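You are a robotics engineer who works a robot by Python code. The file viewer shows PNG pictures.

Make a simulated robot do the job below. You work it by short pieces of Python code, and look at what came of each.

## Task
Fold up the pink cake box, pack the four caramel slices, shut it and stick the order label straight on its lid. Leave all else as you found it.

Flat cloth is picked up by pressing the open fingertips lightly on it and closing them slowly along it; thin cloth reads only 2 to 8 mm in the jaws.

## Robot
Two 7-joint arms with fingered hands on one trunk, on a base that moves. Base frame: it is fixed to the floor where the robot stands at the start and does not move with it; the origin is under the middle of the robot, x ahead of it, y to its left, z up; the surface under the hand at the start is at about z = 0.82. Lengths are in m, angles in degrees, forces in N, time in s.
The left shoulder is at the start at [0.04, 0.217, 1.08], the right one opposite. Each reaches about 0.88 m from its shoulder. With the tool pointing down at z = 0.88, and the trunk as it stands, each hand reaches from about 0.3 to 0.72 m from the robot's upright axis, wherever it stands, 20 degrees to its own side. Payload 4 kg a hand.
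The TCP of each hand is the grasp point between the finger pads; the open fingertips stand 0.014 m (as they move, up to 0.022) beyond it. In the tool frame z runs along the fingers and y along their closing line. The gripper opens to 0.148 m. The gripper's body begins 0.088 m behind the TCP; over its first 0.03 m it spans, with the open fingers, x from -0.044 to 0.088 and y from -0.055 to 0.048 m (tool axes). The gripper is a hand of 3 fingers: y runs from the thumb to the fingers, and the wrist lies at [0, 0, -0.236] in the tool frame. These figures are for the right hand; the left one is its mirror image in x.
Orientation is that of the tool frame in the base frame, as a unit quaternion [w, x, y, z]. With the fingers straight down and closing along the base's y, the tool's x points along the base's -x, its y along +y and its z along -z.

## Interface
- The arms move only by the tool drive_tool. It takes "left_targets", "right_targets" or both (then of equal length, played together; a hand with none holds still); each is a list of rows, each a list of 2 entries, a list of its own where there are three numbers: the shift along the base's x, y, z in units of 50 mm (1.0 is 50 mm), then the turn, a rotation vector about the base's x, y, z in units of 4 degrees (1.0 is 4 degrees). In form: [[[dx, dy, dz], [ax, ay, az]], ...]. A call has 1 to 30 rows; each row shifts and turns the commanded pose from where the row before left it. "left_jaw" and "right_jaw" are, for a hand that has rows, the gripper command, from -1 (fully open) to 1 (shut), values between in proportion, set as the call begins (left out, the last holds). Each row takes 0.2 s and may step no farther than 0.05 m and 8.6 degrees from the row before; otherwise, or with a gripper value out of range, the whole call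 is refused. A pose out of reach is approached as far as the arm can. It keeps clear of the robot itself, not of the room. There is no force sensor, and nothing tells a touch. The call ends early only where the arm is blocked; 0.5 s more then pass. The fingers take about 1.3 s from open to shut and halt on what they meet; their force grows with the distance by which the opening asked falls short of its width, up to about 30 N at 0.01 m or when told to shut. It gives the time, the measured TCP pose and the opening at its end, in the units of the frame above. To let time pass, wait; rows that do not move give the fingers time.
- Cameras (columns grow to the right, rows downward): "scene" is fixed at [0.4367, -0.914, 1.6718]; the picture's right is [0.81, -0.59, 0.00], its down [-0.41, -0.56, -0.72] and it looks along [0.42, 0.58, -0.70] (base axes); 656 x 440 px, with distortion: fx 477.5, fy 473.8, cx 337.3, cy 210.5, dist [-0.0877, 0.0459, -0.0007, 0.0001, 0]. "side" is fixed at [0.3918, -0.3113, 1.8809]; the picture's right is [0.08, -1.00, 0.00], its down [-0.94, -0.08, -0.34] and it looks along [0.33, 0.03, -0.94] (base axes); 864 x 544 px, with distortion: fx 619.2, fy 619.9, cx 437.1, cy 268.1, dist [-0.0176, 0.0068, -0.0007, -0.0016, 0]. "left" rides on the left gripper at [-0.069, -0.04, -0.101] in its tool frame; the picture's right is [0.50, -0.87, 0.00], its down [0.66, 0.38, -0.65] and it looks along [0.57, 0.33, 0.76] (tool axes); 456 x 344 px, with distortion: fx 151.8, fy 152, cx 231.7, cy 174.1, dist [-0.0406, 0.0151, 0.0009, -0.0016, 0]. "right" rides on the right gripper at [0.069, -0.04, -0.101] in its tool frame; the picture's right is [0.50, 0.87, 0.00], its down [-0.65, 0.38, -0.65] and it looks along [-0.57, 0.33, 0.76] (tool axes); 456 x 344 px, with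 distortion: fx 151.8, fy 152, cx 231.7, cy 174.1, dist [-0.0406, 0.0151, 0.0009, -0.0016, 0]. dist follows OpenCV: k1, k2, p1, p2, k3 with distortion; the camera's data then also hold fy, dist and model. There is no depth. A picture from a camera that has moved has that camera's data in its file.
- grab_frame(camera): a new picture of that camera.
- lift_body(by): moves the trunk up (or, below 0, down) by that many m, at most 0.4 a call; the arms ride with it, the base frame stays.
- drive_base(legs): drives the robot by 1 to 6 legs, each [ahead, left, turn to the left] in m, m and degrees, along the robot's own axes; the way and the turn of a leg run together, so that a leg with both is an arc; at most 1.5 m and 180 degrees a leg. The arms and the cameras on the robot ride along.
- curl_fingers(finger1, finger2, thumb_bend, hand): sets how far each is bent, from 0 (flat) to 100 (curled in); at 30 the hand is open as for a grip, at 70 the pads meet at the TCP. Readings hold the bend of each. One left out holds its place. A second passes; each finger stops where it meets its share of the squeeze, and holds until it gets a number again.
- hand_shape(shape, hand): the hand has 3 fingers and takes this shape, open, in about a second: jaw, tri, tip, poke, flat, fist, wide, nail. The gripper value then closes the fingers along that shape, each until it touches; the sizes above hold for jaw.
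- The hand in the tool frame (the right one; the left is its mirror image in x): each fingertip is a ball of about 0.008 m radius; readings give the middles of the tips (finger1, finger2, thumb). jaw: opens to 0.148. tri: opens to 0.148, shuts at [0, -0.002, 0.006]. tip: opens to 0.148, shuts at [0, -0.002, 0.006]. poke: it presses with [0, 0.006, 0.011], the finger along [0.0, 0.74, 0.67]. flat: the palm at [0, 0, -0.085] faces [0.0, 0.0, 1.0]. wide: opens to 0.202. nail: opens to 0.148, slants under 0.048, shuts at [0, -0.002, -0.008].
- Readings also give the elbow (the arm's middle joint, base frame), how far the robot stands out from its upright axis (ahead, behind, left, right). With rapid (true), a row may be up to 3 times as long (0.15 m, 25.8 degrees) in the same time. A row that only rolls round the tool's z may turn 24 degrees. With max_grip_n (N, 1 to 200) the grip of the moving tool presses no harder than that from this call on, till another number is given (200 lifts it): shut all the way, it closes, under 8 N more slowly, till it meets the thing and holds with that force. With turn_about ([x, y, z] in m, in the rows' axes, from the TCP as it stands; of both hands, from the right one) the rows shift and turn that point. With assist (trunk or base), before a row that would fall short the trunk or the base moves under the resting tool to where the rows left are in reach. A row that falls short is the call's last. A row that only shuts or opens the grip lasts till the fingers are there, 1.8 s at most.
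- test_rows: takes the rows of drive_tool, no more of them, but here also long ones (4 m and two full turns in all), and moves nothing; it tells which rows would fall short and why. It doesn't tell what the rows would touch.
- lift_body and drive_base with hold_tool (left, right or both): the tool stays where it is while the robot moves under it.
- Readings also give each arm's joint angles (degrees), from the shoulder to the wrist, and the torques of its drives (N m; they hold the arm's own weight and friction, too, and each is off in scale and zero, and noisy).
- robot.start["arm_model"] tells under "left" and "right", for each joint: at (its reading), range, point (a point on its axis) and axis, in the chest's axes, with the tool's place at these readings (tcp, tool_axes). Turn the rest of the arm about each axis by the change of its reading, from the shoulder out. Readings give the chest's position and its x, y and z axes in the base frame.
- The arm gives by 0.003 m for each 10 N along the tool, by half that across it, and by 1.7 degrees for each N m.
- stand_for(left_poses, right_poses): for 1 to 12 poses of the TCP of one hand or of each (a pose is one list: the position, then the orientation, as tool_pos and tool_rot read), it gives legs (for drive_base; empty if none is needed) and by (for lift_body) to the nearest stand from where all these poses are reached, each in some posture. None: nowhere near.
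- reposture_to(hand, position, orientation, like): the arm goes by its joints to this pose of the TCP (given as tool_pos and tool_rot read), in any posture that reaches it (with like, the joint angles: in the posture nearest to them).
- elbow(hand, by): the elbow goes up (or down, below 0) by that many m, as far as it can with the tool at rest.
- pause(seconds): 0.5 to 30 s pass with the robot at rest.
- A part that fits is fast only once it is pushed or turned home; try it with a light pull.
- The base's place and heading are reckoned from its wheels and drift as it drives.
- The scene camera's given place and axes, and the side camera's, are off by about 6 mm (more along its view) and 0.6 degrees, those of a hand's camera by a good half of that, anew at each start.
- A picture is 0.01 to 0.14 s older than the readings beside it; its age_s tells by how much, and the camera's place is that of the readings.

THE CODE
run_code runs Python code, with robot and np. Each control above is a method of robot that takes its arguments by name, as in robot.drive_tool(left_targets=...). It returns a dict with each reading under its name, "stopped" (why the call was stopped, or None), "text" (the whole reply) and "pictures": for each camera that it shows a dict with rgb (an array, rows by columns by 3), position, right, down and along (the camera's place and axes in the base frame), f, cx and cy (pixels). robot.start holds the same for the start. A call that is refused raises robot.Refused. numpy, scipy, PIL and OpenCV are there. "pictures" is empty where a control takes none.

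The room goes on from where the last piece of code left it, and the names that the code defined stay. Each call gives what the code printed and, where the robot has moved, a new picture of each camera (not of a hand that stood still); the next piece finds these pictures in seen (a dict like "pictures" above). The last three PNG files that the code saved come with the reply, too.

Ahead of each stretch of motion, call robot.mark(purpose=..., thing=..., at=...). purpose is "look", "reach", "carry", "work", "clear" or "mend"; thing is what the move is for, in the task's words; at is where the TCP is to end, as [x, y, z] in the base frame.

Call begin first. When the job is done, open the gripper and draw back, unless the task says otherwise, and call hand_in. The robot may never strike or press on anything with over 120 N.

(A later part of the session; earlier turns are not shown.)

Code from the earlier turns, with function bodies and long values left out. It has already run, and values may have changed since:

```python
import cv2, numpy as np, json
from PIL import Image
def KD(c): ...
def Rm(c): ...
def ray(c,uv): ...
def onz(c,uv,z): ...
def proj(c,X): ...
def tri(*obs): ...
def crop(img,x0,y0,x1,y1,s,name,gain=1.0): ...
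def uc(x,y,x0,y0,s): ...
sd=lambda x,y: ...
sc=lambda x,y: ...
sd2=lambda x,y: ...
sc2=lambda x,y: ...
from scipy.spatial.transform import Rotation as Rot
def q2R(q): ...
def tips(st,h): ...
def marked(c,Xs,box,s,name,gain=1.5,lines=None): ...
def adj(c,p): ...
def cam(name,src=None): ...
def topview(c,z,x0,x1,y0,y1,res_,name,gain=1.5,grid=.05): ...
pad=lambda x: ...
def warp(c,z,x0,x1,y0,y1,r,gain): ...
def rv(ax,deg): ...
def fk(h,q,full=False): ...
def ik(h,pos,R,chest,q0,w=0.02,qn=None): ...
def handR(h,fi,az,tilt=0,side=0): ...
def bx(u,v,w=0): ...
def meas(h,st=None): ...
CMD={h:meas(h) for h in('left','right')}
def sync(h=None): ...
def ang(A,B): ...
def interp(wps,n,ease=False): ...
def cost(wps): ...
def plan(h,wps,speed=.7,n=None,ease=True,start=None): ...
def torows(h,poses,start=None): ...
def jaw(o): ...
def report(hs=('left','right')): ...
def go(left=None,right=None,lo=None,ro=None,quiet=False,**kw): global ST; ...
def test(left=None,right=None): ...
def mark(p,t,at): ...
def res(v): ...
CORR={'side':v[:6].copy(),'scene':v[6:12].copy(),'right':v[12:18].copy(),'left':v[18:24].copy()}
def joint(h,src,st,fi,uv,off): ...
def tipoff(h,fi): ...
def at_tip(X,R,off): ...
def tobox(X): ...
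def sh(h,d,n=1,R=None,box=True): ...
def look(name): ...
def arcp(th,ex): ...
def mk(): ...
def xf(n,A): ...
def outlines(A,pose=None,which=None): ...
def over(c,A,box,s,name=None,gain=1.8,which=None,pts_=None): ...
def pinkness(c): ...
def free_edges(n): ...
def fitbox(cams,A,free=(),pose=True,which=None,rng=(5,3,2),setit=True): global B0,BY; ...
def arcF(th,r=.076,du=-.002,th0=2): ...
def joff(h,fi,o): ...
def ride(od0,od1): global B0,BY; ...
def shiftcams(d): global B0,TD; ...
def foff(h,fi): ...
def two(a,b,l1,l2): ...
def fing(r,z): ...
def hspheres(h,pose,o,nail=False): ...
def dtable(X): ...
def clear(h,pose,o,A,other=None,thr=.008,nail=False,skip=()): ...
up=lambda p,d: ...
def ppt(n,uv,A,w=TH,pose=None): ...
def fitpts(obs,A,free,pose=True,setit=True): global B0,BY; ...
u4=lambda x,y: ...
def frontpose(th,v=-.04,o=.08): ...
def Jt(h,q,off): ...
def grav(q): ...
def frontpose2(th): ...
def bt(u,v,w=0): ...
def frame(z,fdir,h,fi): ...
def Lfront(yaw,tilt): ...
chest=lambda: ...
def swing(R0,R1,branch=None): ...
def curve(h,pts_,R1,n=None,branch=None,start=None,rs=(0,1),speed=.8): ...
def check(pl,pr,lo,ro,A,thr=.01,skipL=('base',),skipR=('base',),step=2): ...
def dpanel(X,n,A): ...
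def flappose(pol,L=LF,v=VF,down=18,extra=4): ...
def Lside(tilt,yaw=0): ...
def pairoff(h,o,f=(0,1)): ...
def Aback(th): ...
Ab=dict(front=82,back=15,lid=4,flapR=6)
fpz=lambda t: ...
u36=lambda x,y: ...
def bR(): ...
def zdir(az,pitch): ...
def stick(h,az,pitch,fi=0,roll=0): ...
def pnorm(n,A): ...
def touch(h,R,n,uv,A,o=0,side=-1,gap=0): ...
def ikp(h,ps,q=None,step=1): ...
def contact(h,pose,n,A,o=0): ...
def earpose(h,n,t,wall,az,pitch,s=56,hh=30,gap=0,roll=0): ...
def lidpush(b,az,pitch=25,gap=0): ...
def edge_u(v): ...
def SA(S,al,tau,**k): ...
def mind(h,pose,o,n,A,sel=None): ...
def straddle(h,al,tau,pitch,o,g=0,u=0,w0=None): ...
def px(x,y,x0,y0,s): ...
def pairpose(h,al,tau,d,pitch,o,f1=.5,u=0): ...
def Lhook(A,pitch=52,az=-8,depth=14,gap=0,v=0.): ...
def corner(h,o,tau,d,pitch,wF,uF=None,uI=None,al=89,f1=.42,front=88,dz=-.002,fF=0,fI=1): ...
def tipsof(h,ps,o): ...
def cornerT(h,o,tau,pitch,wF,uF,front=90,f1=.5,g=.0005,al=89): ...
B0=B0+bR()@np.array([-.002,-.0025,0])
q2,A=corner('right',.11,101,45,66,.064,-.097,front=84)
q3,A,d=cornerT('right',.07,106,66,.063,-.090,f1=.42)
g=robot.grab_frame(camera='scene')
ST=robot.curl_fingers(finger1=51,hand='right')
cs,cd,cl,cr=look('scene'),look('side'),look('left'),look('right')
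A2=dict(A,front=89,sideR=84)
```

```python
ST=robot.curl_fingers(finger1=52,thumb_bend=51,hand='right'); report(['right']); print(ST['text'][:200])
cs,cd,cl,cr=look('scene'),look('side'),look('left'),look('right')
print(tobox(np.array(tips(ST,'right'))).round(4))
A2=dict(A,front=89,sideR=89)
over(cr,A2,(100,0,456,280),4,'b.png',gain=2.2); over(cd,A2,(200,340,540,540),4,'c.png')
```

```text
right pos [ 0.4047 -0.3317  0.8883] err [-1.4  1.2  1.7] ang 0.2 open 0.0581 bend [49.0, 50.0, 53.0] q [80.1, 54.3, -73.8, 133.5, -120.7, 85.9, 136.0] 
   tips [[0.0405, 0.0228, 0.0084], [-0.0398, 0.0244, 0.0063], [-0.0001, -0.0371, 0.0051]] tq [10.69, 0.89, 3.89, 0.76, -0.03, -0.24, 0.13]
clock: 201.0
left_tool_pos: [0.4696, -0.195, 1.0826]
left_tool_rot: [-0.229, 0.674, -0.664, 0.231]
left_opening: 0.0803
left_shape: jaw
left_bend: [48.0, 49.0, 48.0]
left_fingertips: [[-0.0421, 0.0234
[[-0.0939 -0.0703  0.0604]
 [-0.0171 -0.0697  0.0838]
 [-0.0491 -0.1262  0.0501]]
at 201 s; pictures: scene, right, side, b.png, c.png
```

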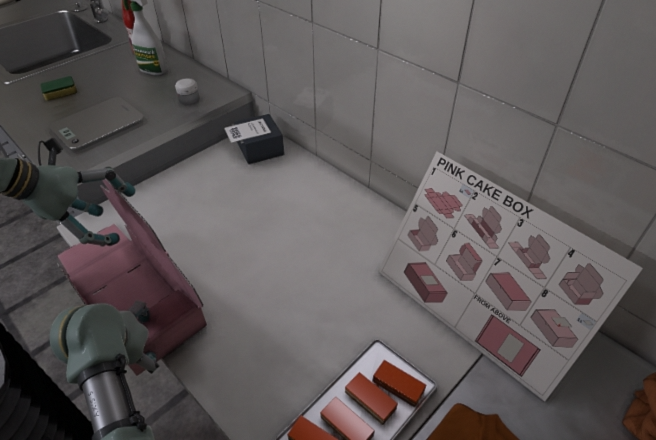

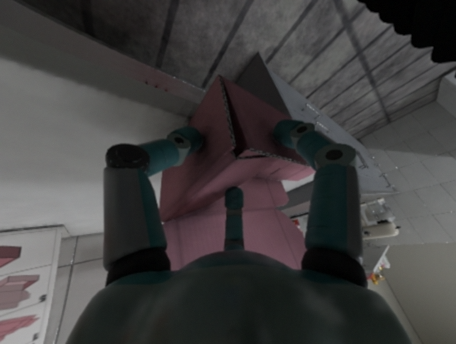

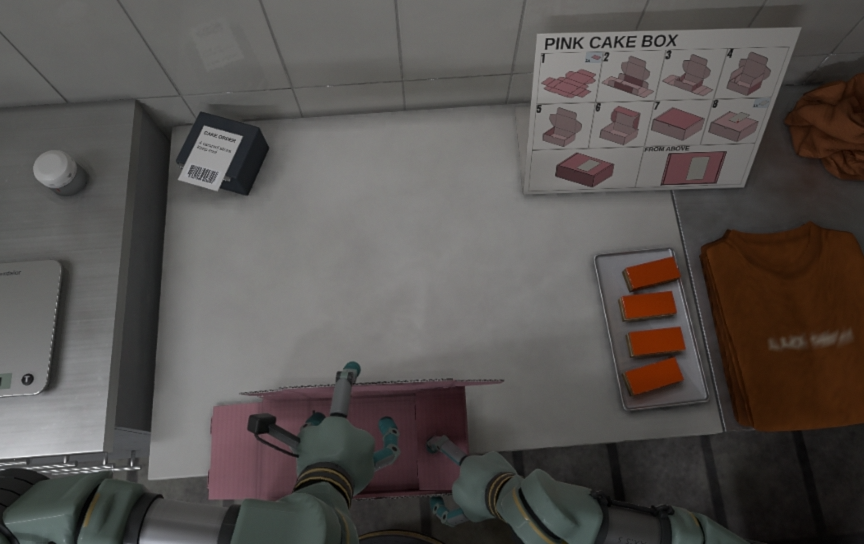

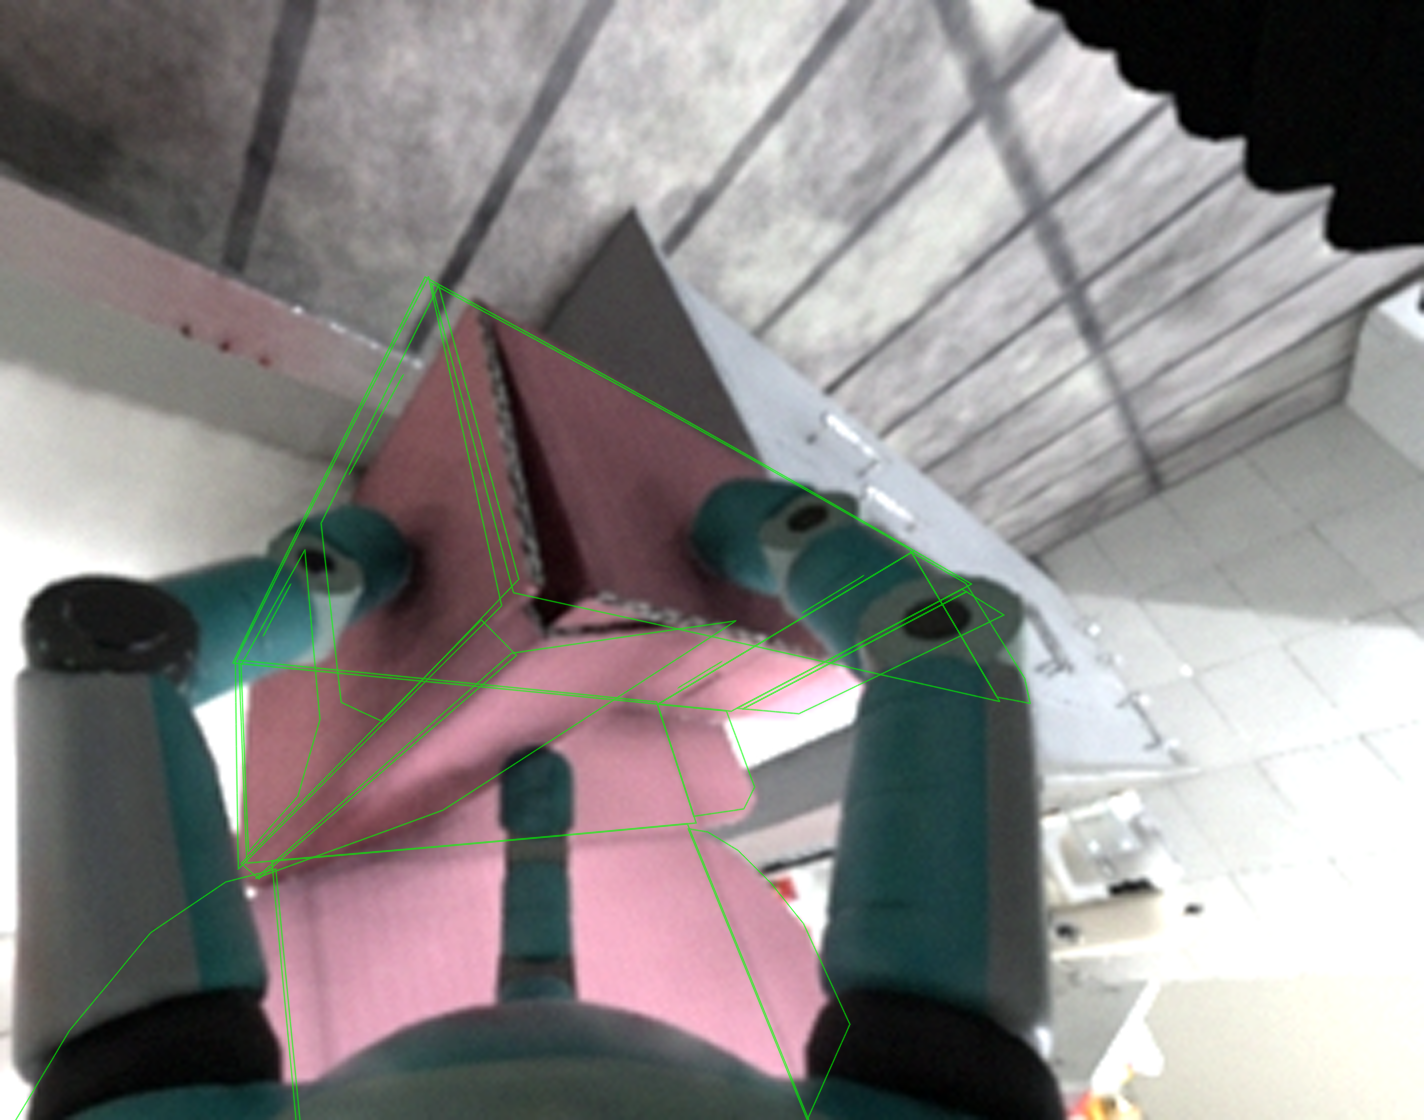

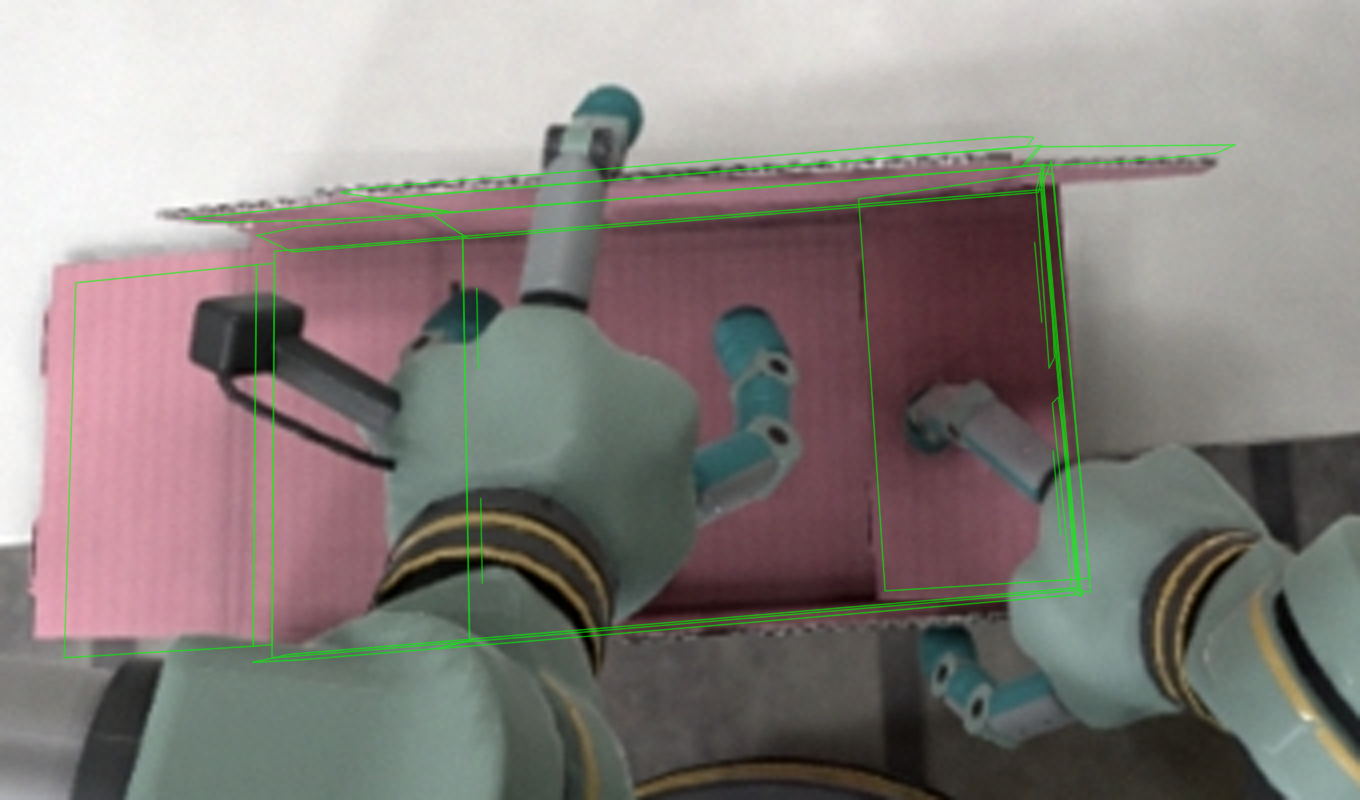

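```python
Image.fromarray(marked(cr,None,(130,50,350,240),6,None,2.4)).save('a.png')
Image.fromarray(marked(cs,None,(40,160,230,380),6,None,2.2)).save('b.png')
Image.fromarray(marked(cl,None,(0,20,290,260),5,None,2.0)).save('c.png')
```

```text
at 201 s; pictures: a.png, b.png, c.png
```

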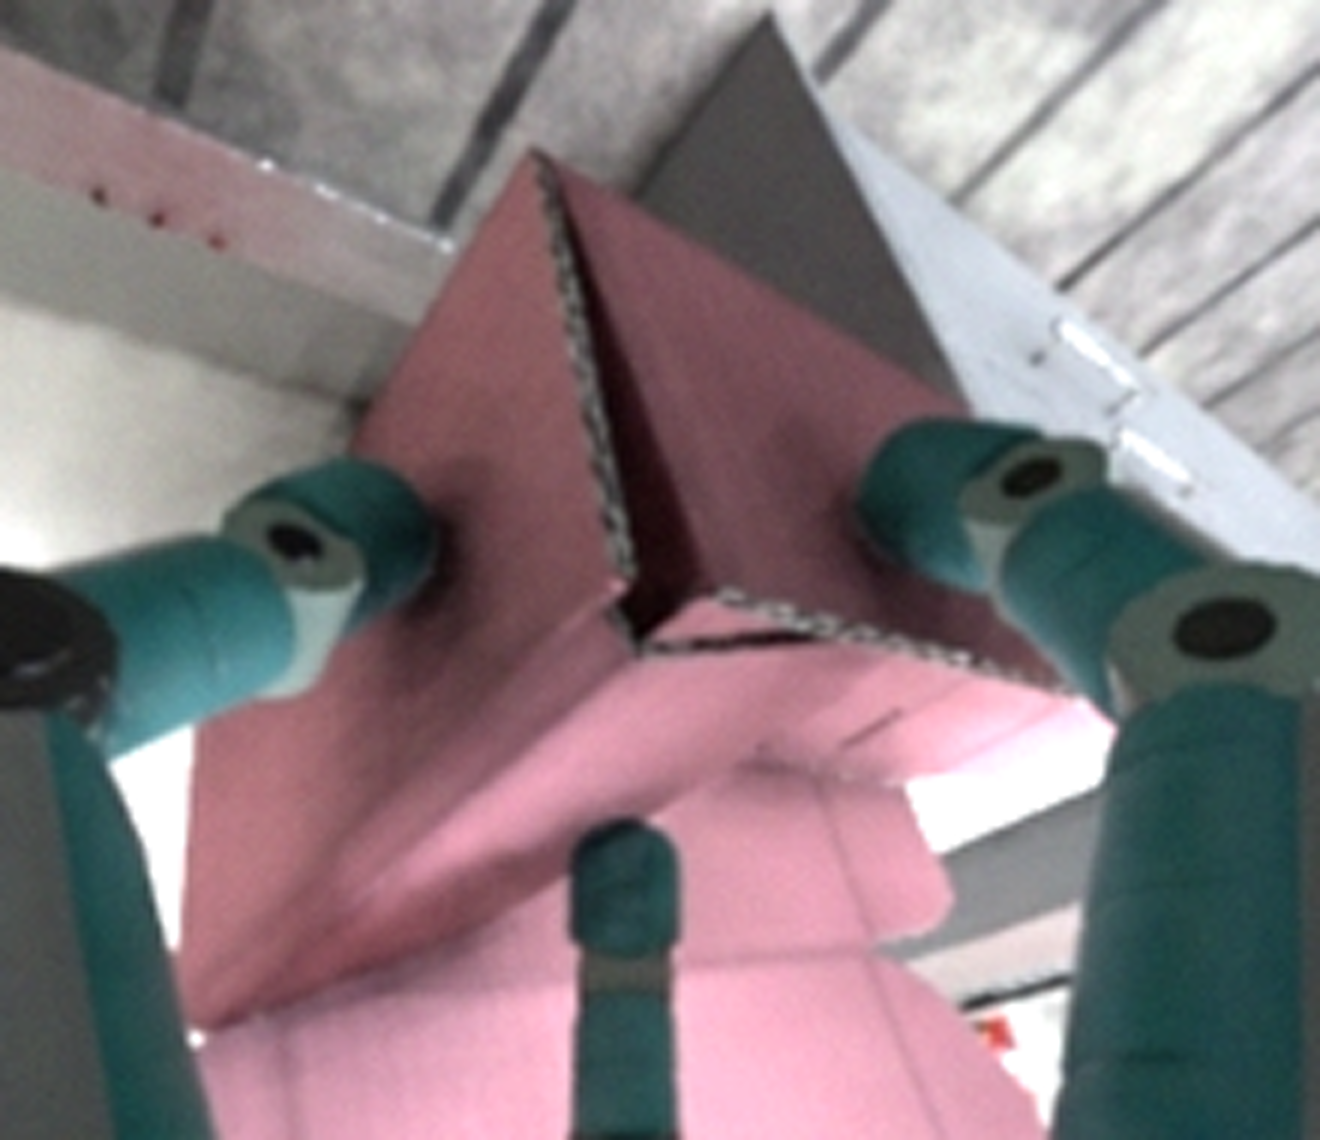

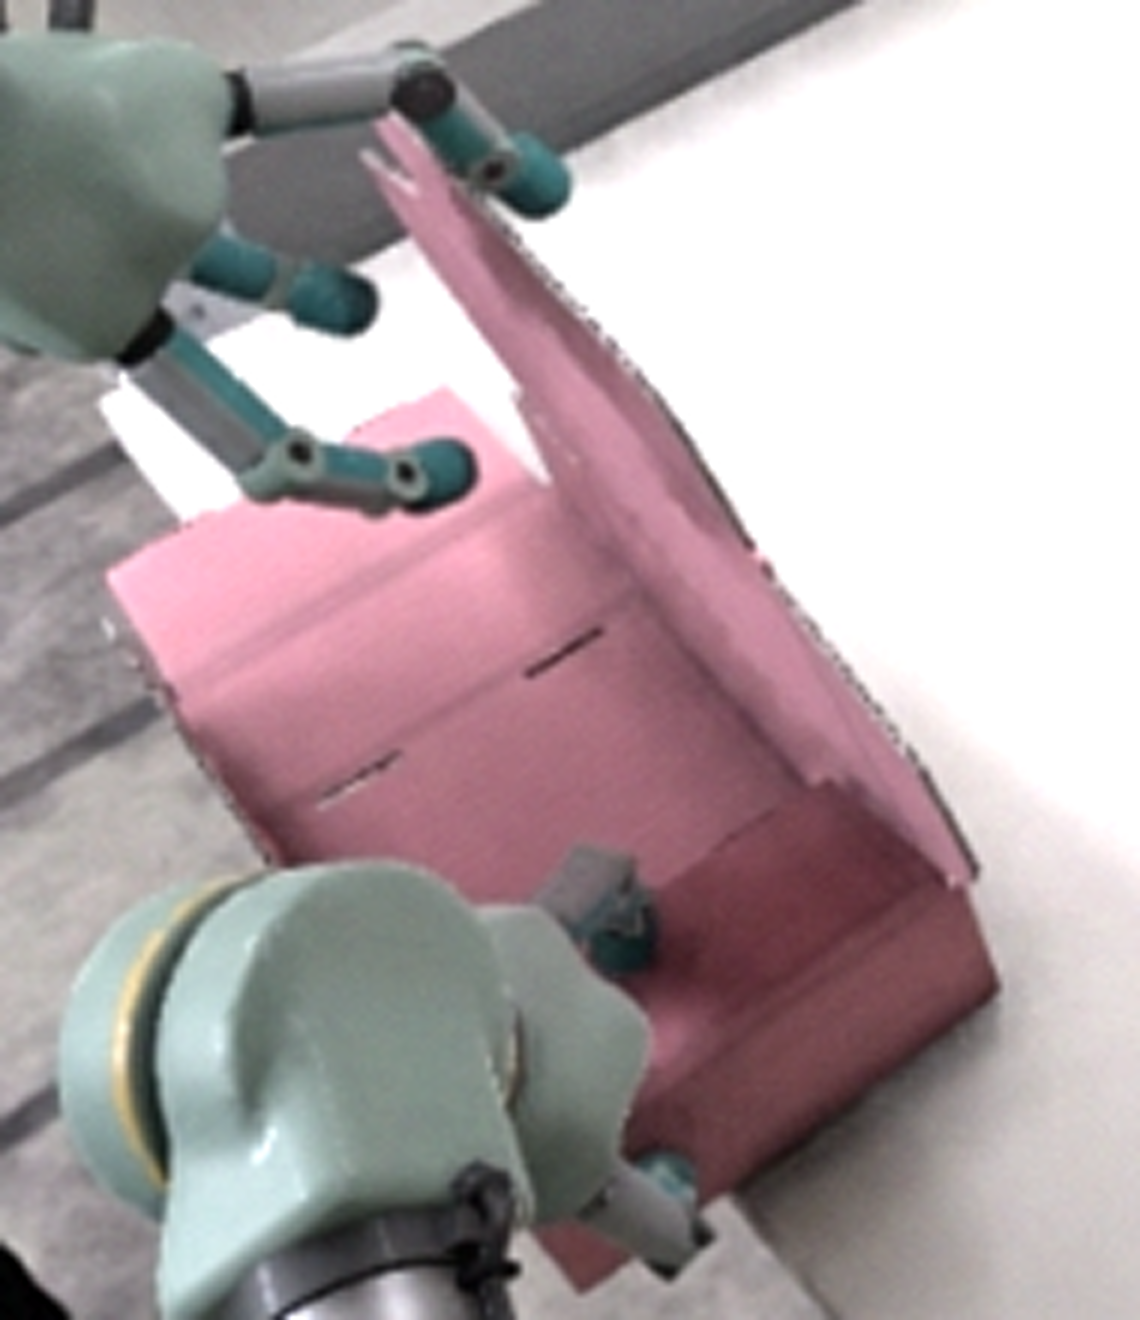

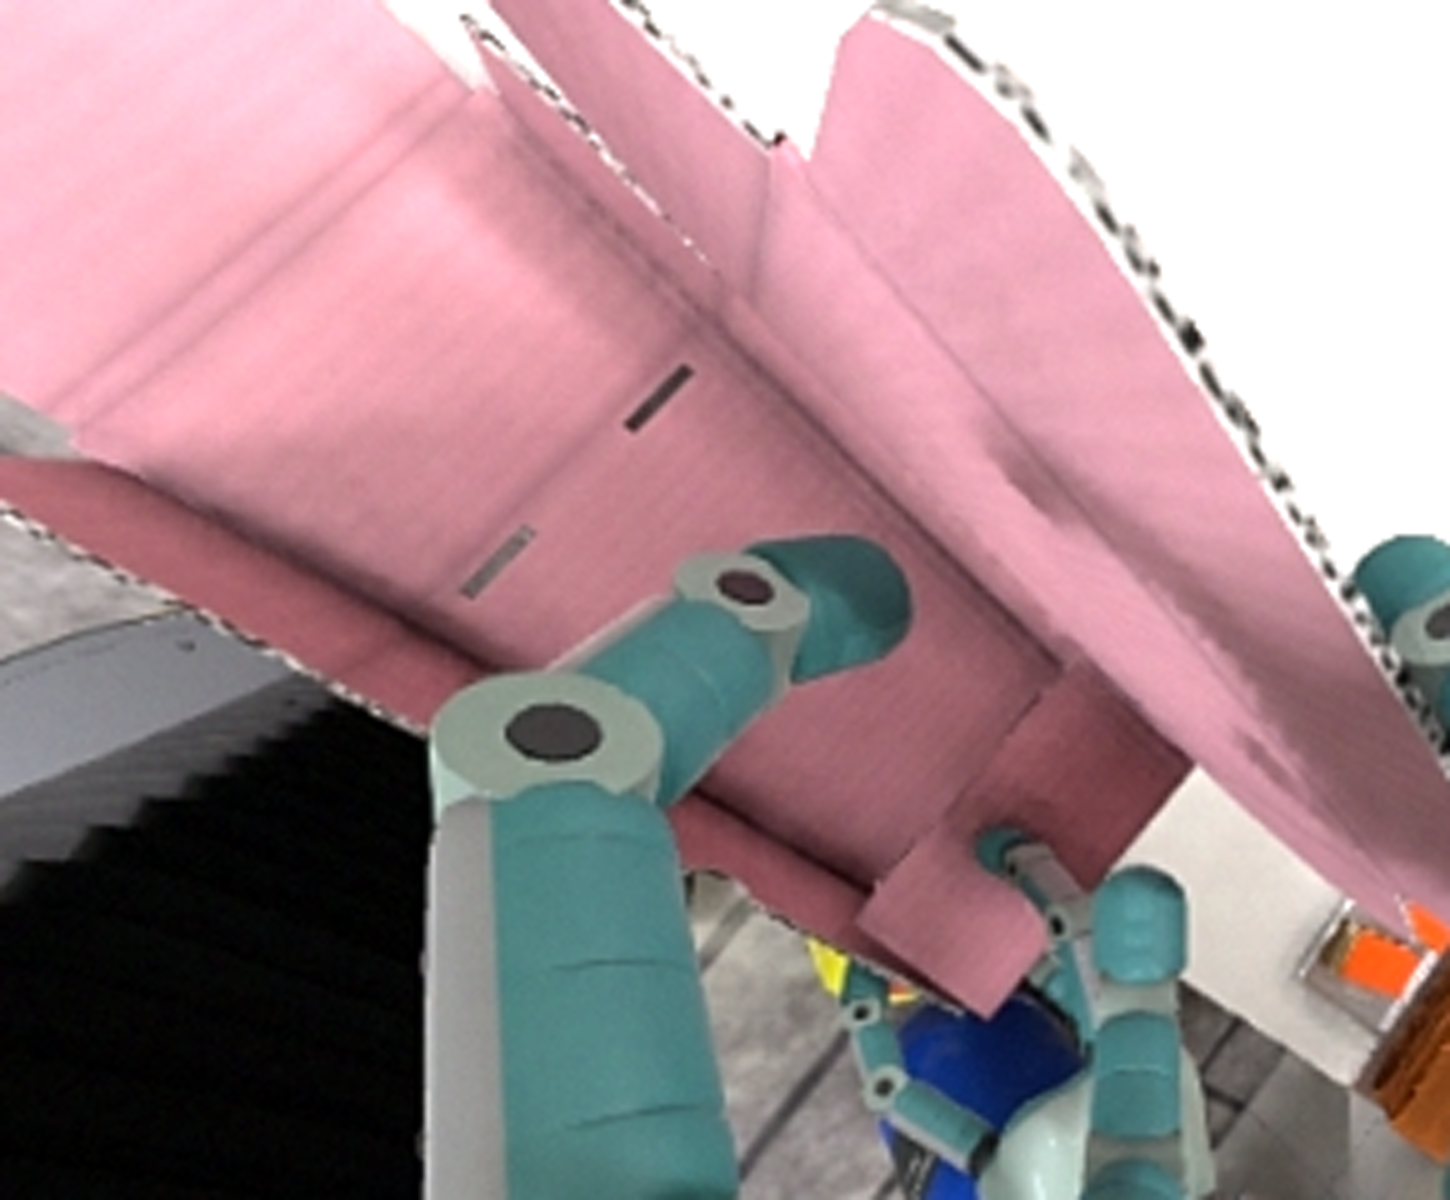

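```python
A=dict(Ab,sideR=88,stripR=45,inR=60,front=87,back=90,lid=5,pitch=-3,lift=1.5)
P_r=lambda x,y:px(x,y,130,50,6); P_s=lambda x,y:px(x,y,40,160,6); P_l=lambda x,y:px(x,y,0,20,5)
obs=[(cr,'sideR',(-80,-122),P_r(535,150)),(cr,'sideR',(-80,-200.5),P_r(625,582)),(cr,'inR',(-75,-208),P_r(638,652)),(cr,'front',(-156,-120),P_r(712,597)),(cr,'back',(157,120),P_r(868,952)),(cr,'sideL',(80,122),P_r(825,783)),
(cs,'sideR',(80,-122),P_s(1000,988)),(cs,'sideR',(-80,-122),P_s(583,1295)),(cs,'inL',(-73.5,283),P_s(106,575)),(cs,'inL',(73.5,283),P_s(447,385)),(cs,'base',(42,114.5),P_s(563,653)),(cs,'base',(-42,114.5),P_s(358,778)),(cs,'flapL',(279,180),P_s(365,152)),
(cl,'base',(42,114.5),P_l(658,398)),(cl,'base',(-42,114.5),P_l(497,563)),(cl,'inR',(-73.5,-283),P_l(857,920)),(cl,'sideL',(-80,200.5),P_l(72,443)),(cl,'inR',(-75,-208),P_l(988,1018)),
(cd,'inL',(73.5,283),px(54,266,200,340,4)),(cd,'inL',(-73.5,283),px(35,637,200,340,4)),(cd,'inR',(-73.5,-283),px(880,600,200,340,4)),(cd,'flapR',(279,-180),px(1217,162,200,340,4))]
fitpts(obs,A,['sideR','stripR','inR','front','back','lid','pitch','roll','lift'],pose=True)
print(tobox(np.array(tips(ST,'right'))).round(4), edge_u(-.1), edge_u(.28))
over(cr,A,(100,0,456,280),4,'b.png',gain=2.2); over(cd,A,(200,340,540,540),4,'c.png')
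```

```text
pts [ 0.4419 -0.2214  7.9981] {'sideR': np.float64(81.4), 'stripR': np.float64(70.0), 'inR': np.float64(44.4), 'front': np.float64(90.1), 'back': np.float64(85.7), 'lid': np.float64(10.5), 'pitch': np.float64(-2.7), 'roll': np.float64(-0.4), 'lift': np.float64(5.4)} res [1.5 2.5 0.9 0.2 1.1 1.9 1.3 0.8 0.6 0.7 1.1 1.4 0.7 0.3 0.1 2.  2.5 1.
 0.5 1.4 0.5 0.4]
[[-0.0923 -0.0808  0.0604]
 [-0.0155 -0.0783  0.0838]
 [-0.0462 -0.1356  0.0501]] -0.027055586461720793 -0.03506530095585578
at 201 s; pictures: b.png, c.png
```

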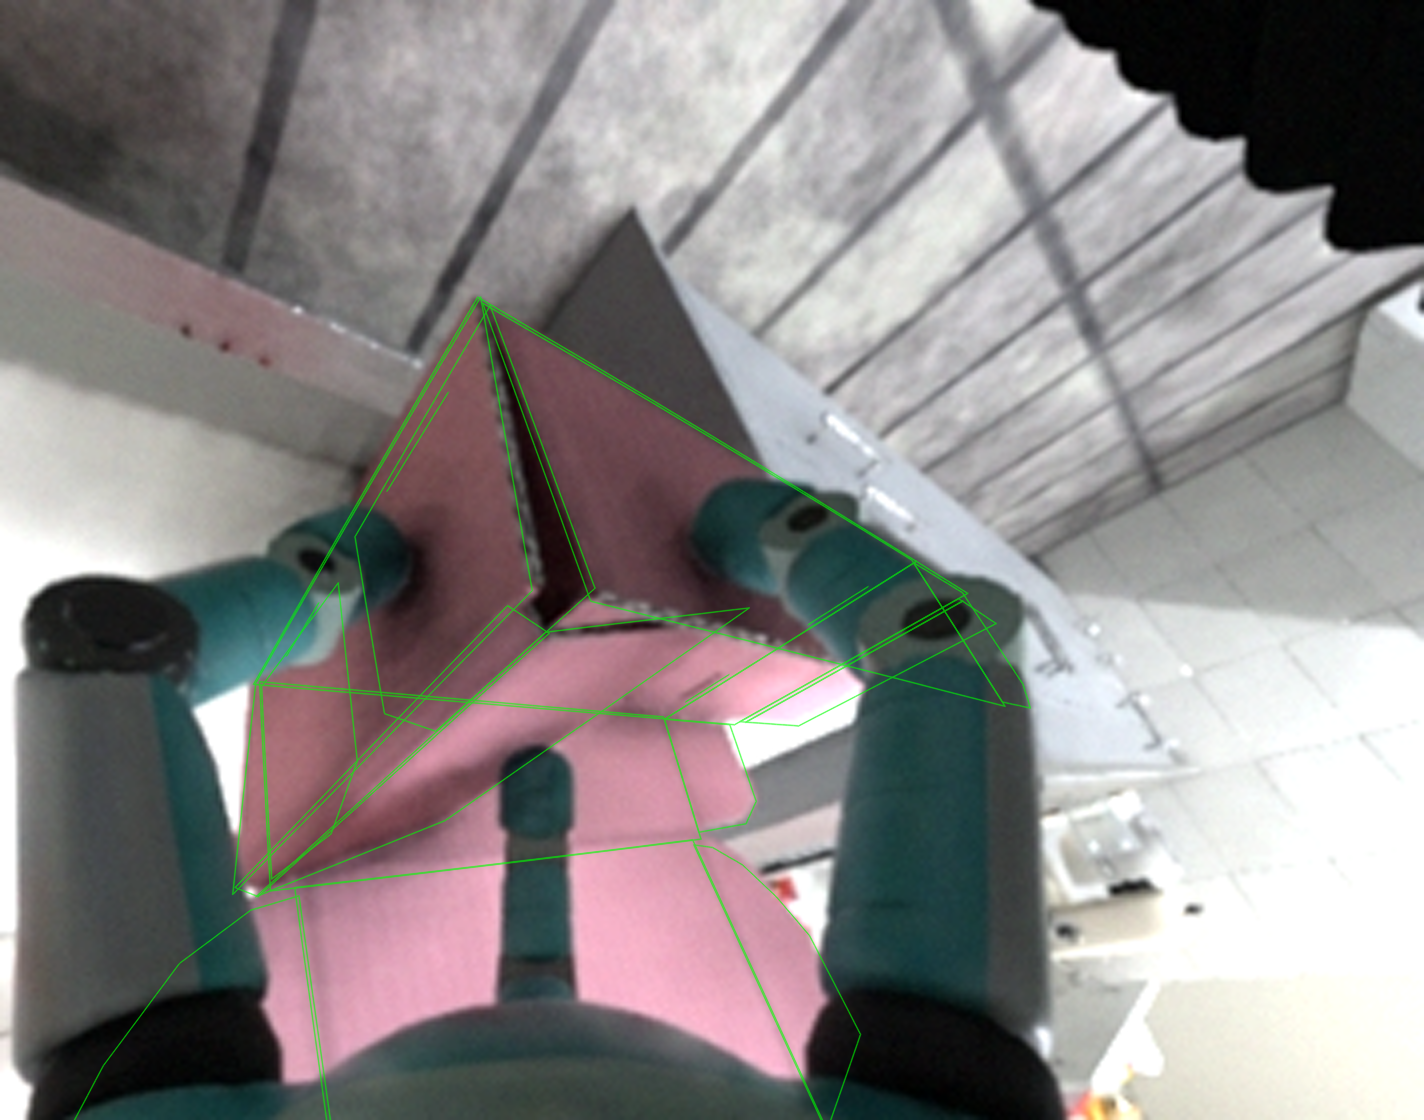

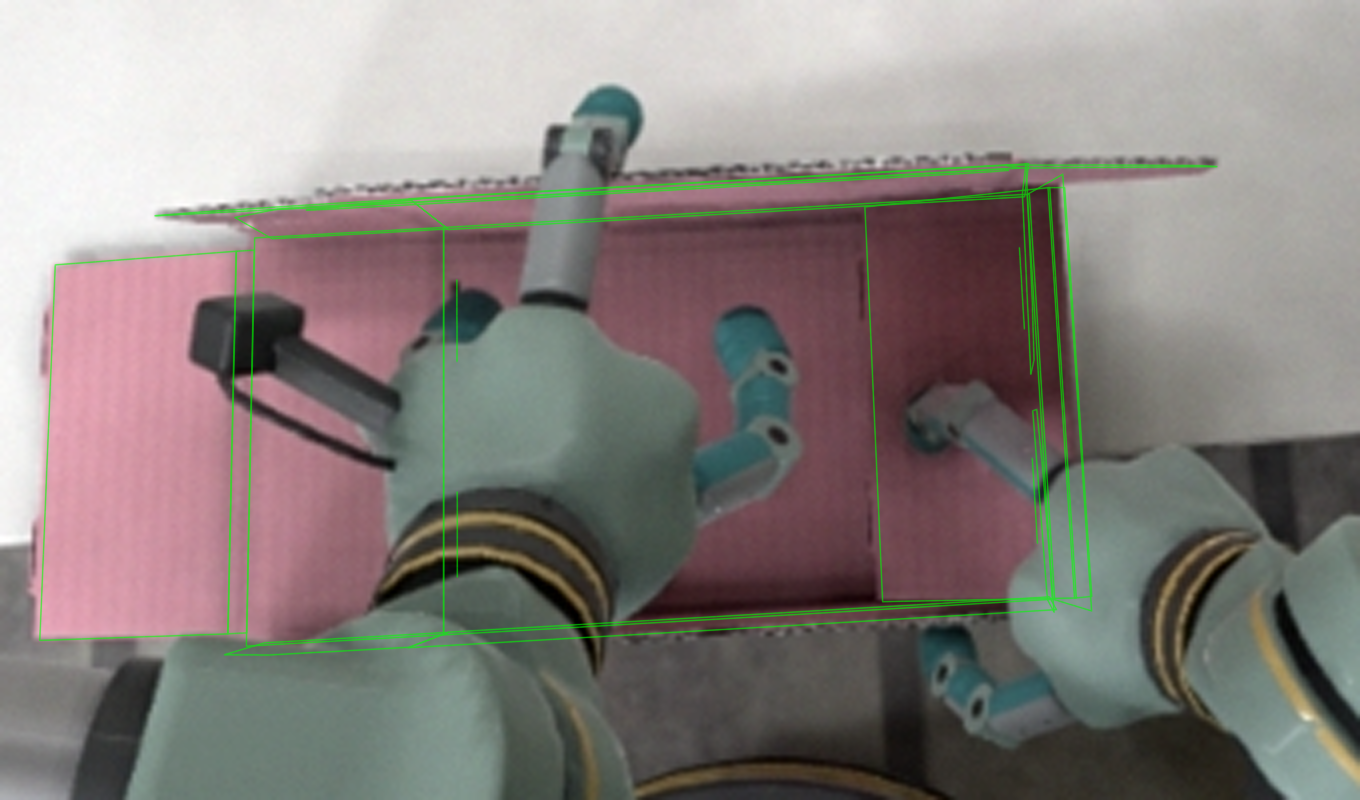

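```python
def kab(h,T,w=(1,1,1)):
    a=np.array(ST[h+'_fingertips']); b=np.array([bx(*t) for t in T]); w=np.array(w,float); ca=w@a/w.sum(); cb=w@b/w.sum()
    R=Rot.align_vectors(b-cb,a-ca,weights=w)[0].as_matrix(); return (cb-R@ca,R)
def tipsm(h,ps): return [tobox(ps[0]+ps[1]@t).round(4).tolist() for t in np.array(ST[h+'_fingertips'])]
K1=kab('right',[(-.091,-.075,.054),(-.012,-.070,.066),(-.046,-.132,.051)])
K2=kab('right',[(-.090,-.076,.047),(-.009,-.069,.048),(-.046,-.131,.049)])
K1=up(K1,[0,0,-.002]);K2=up(K2,[0,0,-.002])
A0=dict(Ab,front=90,back=88,lid=8,sideR=88,stripR=70,inR=65)
for K in(K1,K2): print(tipsm('right',K),'z',(bR().T@K[1][:,2]).round(2),clear('right',K,.07,A0,(CMD['left'],.08),thr=.02,skip=('front','inR','sideR','stripR','earFR','earBR')))
mark('work','pink cake box right inner wall',K2[0])
go(None,plan('right',[K1],n=3))
err=meas('right')[0]-CMD['right'][0]
if np.linalg.norm(err)<.007: go(None,plan('right',[K2],n=3))
cs,cd,cl,cr=look('scene'),look('side'),look('left'),look('right')
print(tobox(np.array(tips(ST,'right'))).round(4))
over(cr,A0,(100,0,456,280),4,'b.png',gain=2.2); over(cd,A0,(200,340,540,540),4,'c.png'); over(cl,A0,(0,20,290,260),5,'a.png')
```

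```text
[[-0.0909, -0.0752, 0.052], [-0.0117, -0.0696, 0.0641], [-0.0464, -0.1322, 0.0489]] z [ 0.11  0.2  -0.97] 
[[-0.0898, -0.075, 0.045], [-0.0097, -0.0686, 0.046], [-0.0456, -0.1324, 0.047]] z [-0.01  0.01 -1.  ] hand:wrist -5
right pos [ 0.4056 -0.3225  0.8807] err [-0.4  1.8  0.9] ang 0.3 open 0.0613 bend [50.0, 50.0, 51.0] q [88.6, 43.2, -81.6, 127.5, -122.6, 101.6, 135.8] 
   tips [[0.0376, 0.0223, 0.008], [-0.0384, 0.0233, 0.0061], [-0.0003, -0.0441, 0.0068]] tq [11.66, -0.22, 3.4, 0.19, 0.1, -0.01, 0.06]
right pos [ 0.4069 -0.32    0.8787] err [-0.9  2.6  7.1] ang 1.5 open 0.0622 bend [50.0, 50.0, 51.0] q [93.6, 35.3, -87.7, 119.9, -121.3, 110.3, 132.1] 
   tips [[0.0392, 0.0224, 0.0069], [-0.0386, 0.0256, 0.0039], [0.0003, -0.0436, 0.006]] tq [7.82, 0.37, 0.48, 0.31, 0.1, 0.52, 0.31]
[[-0.0889 -0.0727  0.0531]
 [-0.0115 -0.0646  0.0568]
 [-0.0458 -0.1361  0.0525]]
at 203 s; pictures: scene, right, side, b.png, c.png, a.png
```

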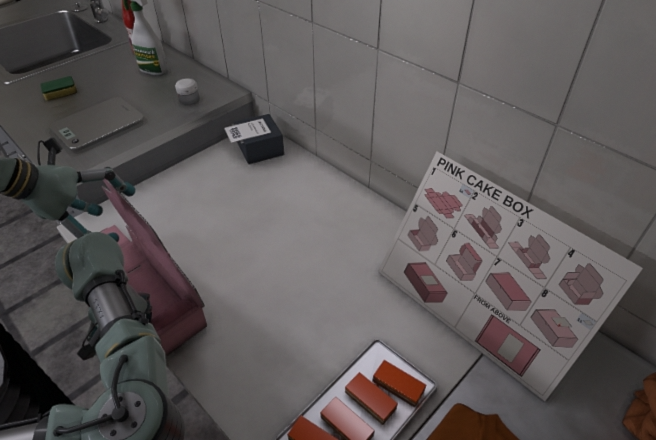

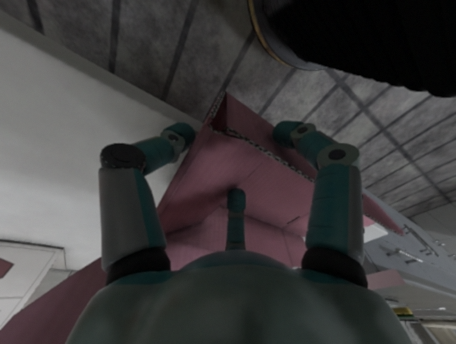

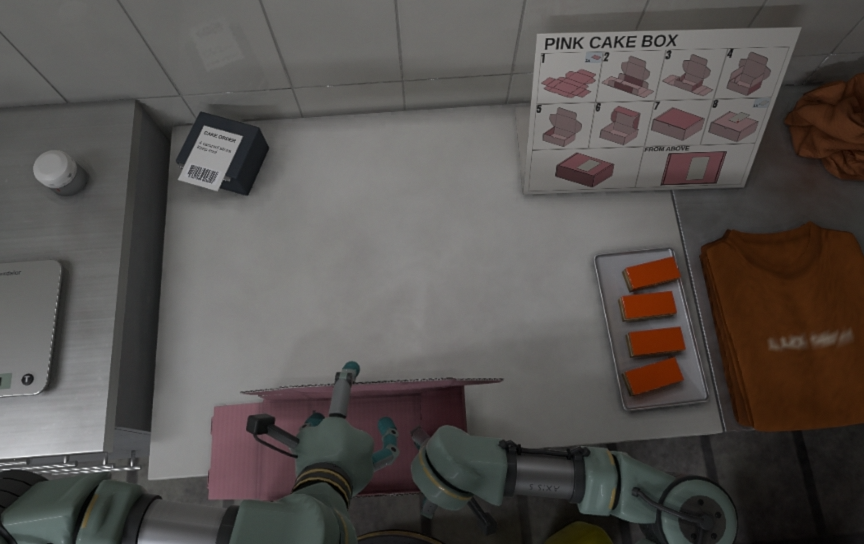

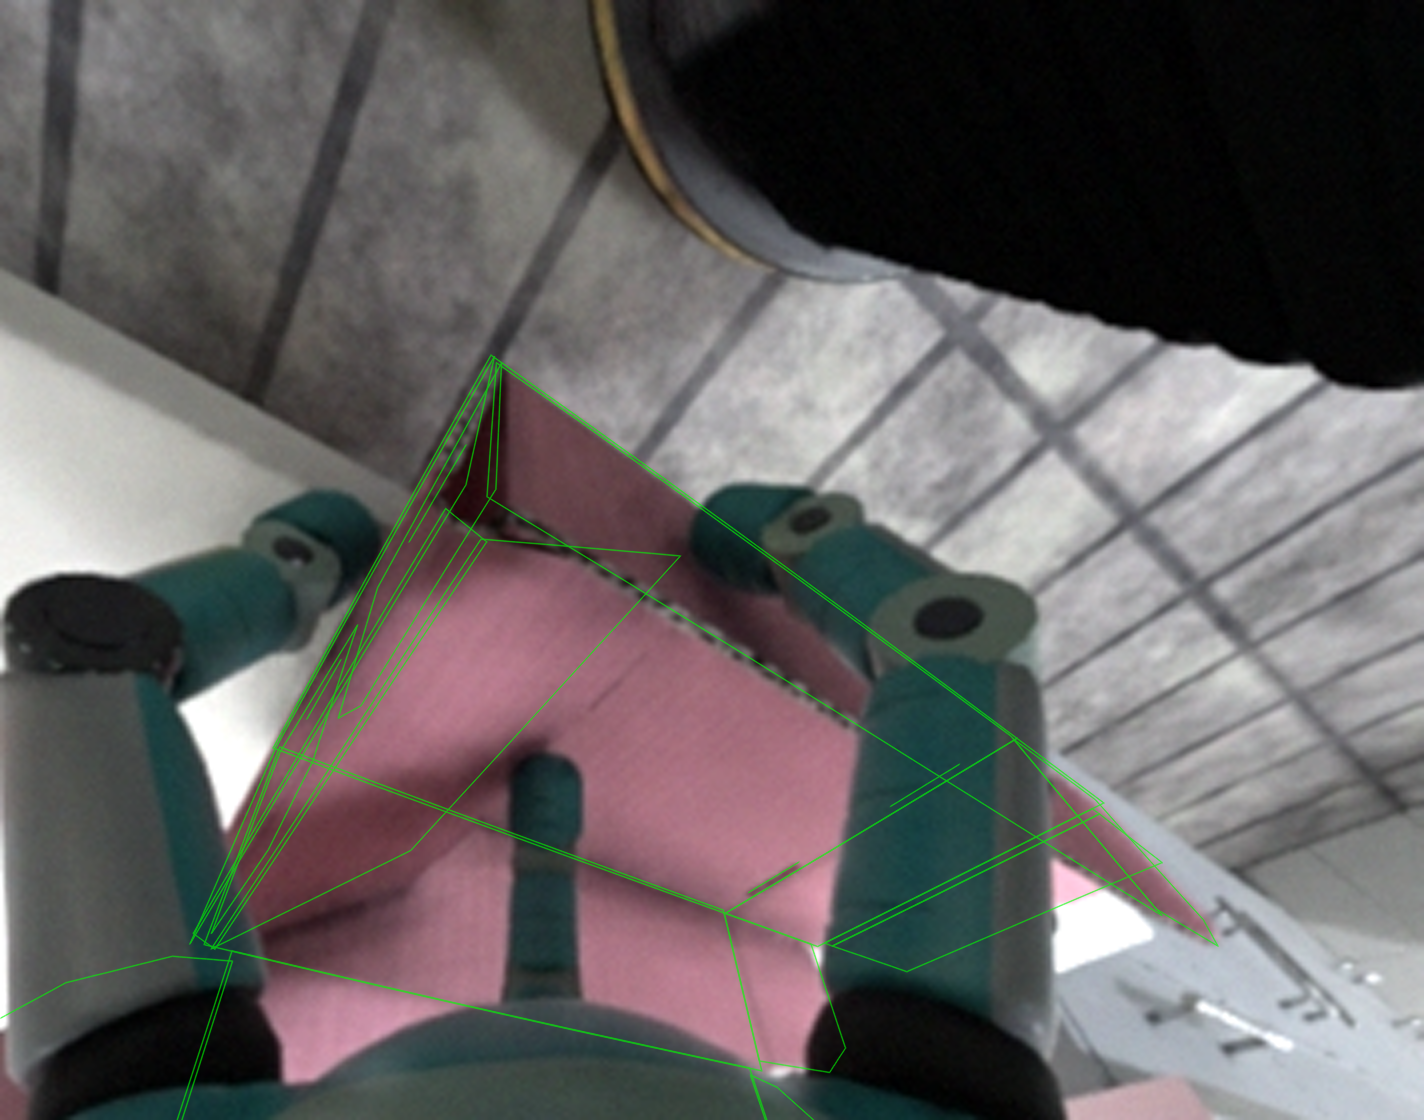

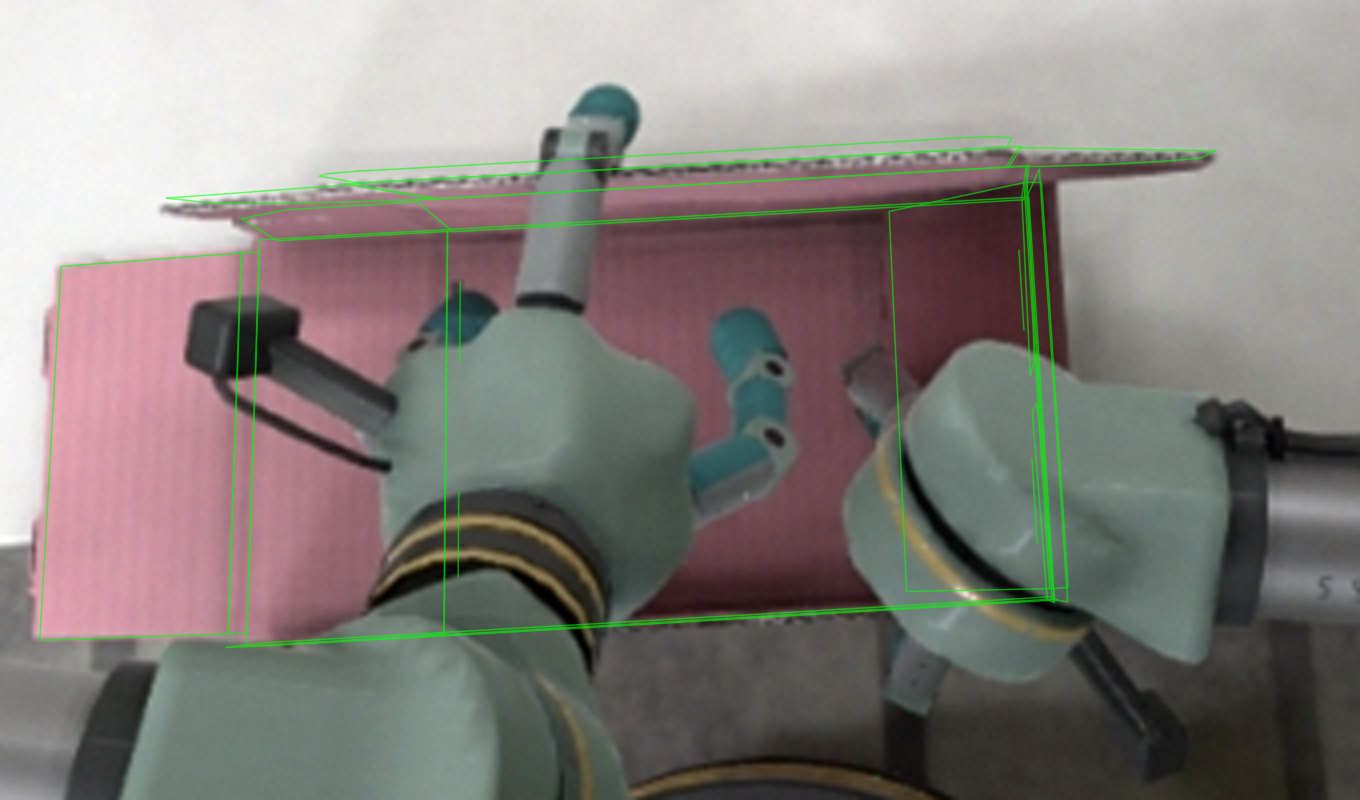

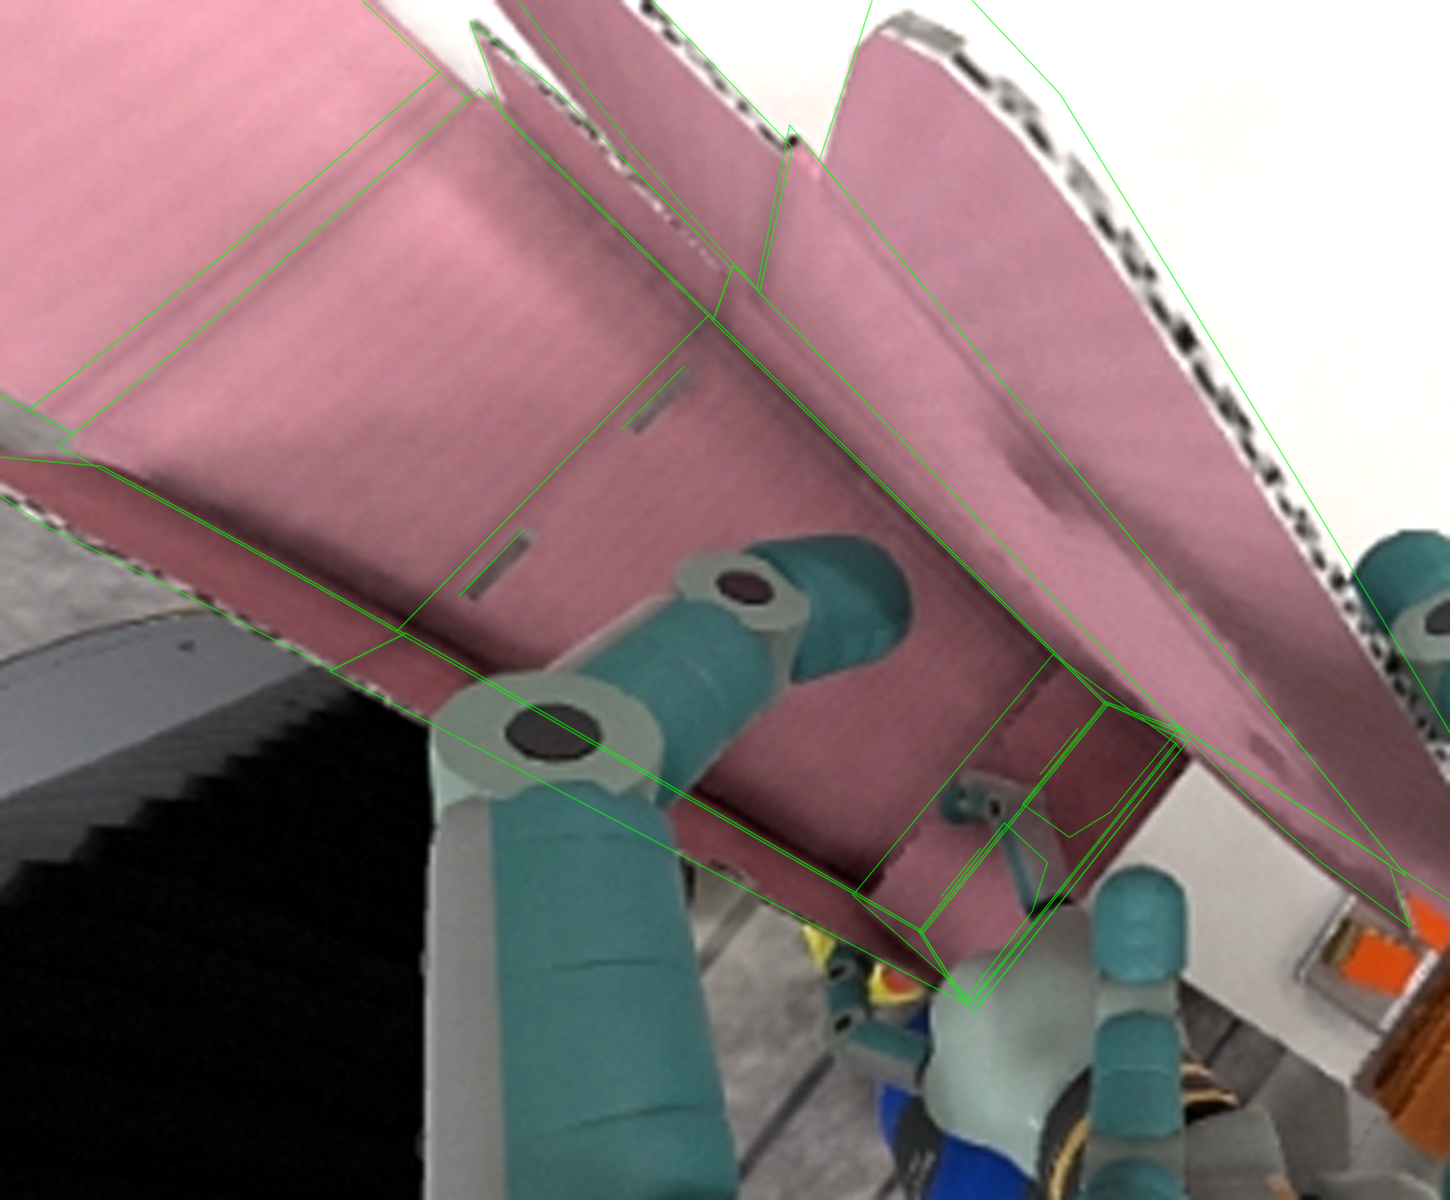

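```python
ST=robot.curl_fingers(thumb_bend=55,hand='right'); report(['right'])
cs,cd,cl,cr=look('scene'),look('side'),look('left'),look('right')
print(tobox(np.array(tips(ST,'right'))).round(4))
over(cr,A0,(100,0,456,280),4,'b.png',gain=2.2); over(cd,A0,(200,340,540,540),4,'c.png')
```

```text
right pos [ 0.4072 -0.3232  0.8771] err [-0.6 -0.6  5.5] ang 1.4 open 0.0578 bend [50.0, 49.0, 53.0] q [93.5, 35.4, -87.9, 119.9, -121.4, 110.4, 132.1] 
   tips [[0.0392, 0.0224, 0.0069], [-0.0389, 0.0304, 0.0032], [0.0007, -0.0384, 0.0061]] tq [8.58, -1.57, 1.49, 0.05, 0.3, 0.06, 0.18]
[[-0.089  -0.0759  0.0515]
 [-0.0116 -0.0631  0.0559]
 [-0.0468 -0.1342  0.051 ]]
at 205 s; pictures: scene, right, side, b.png, c.png
```

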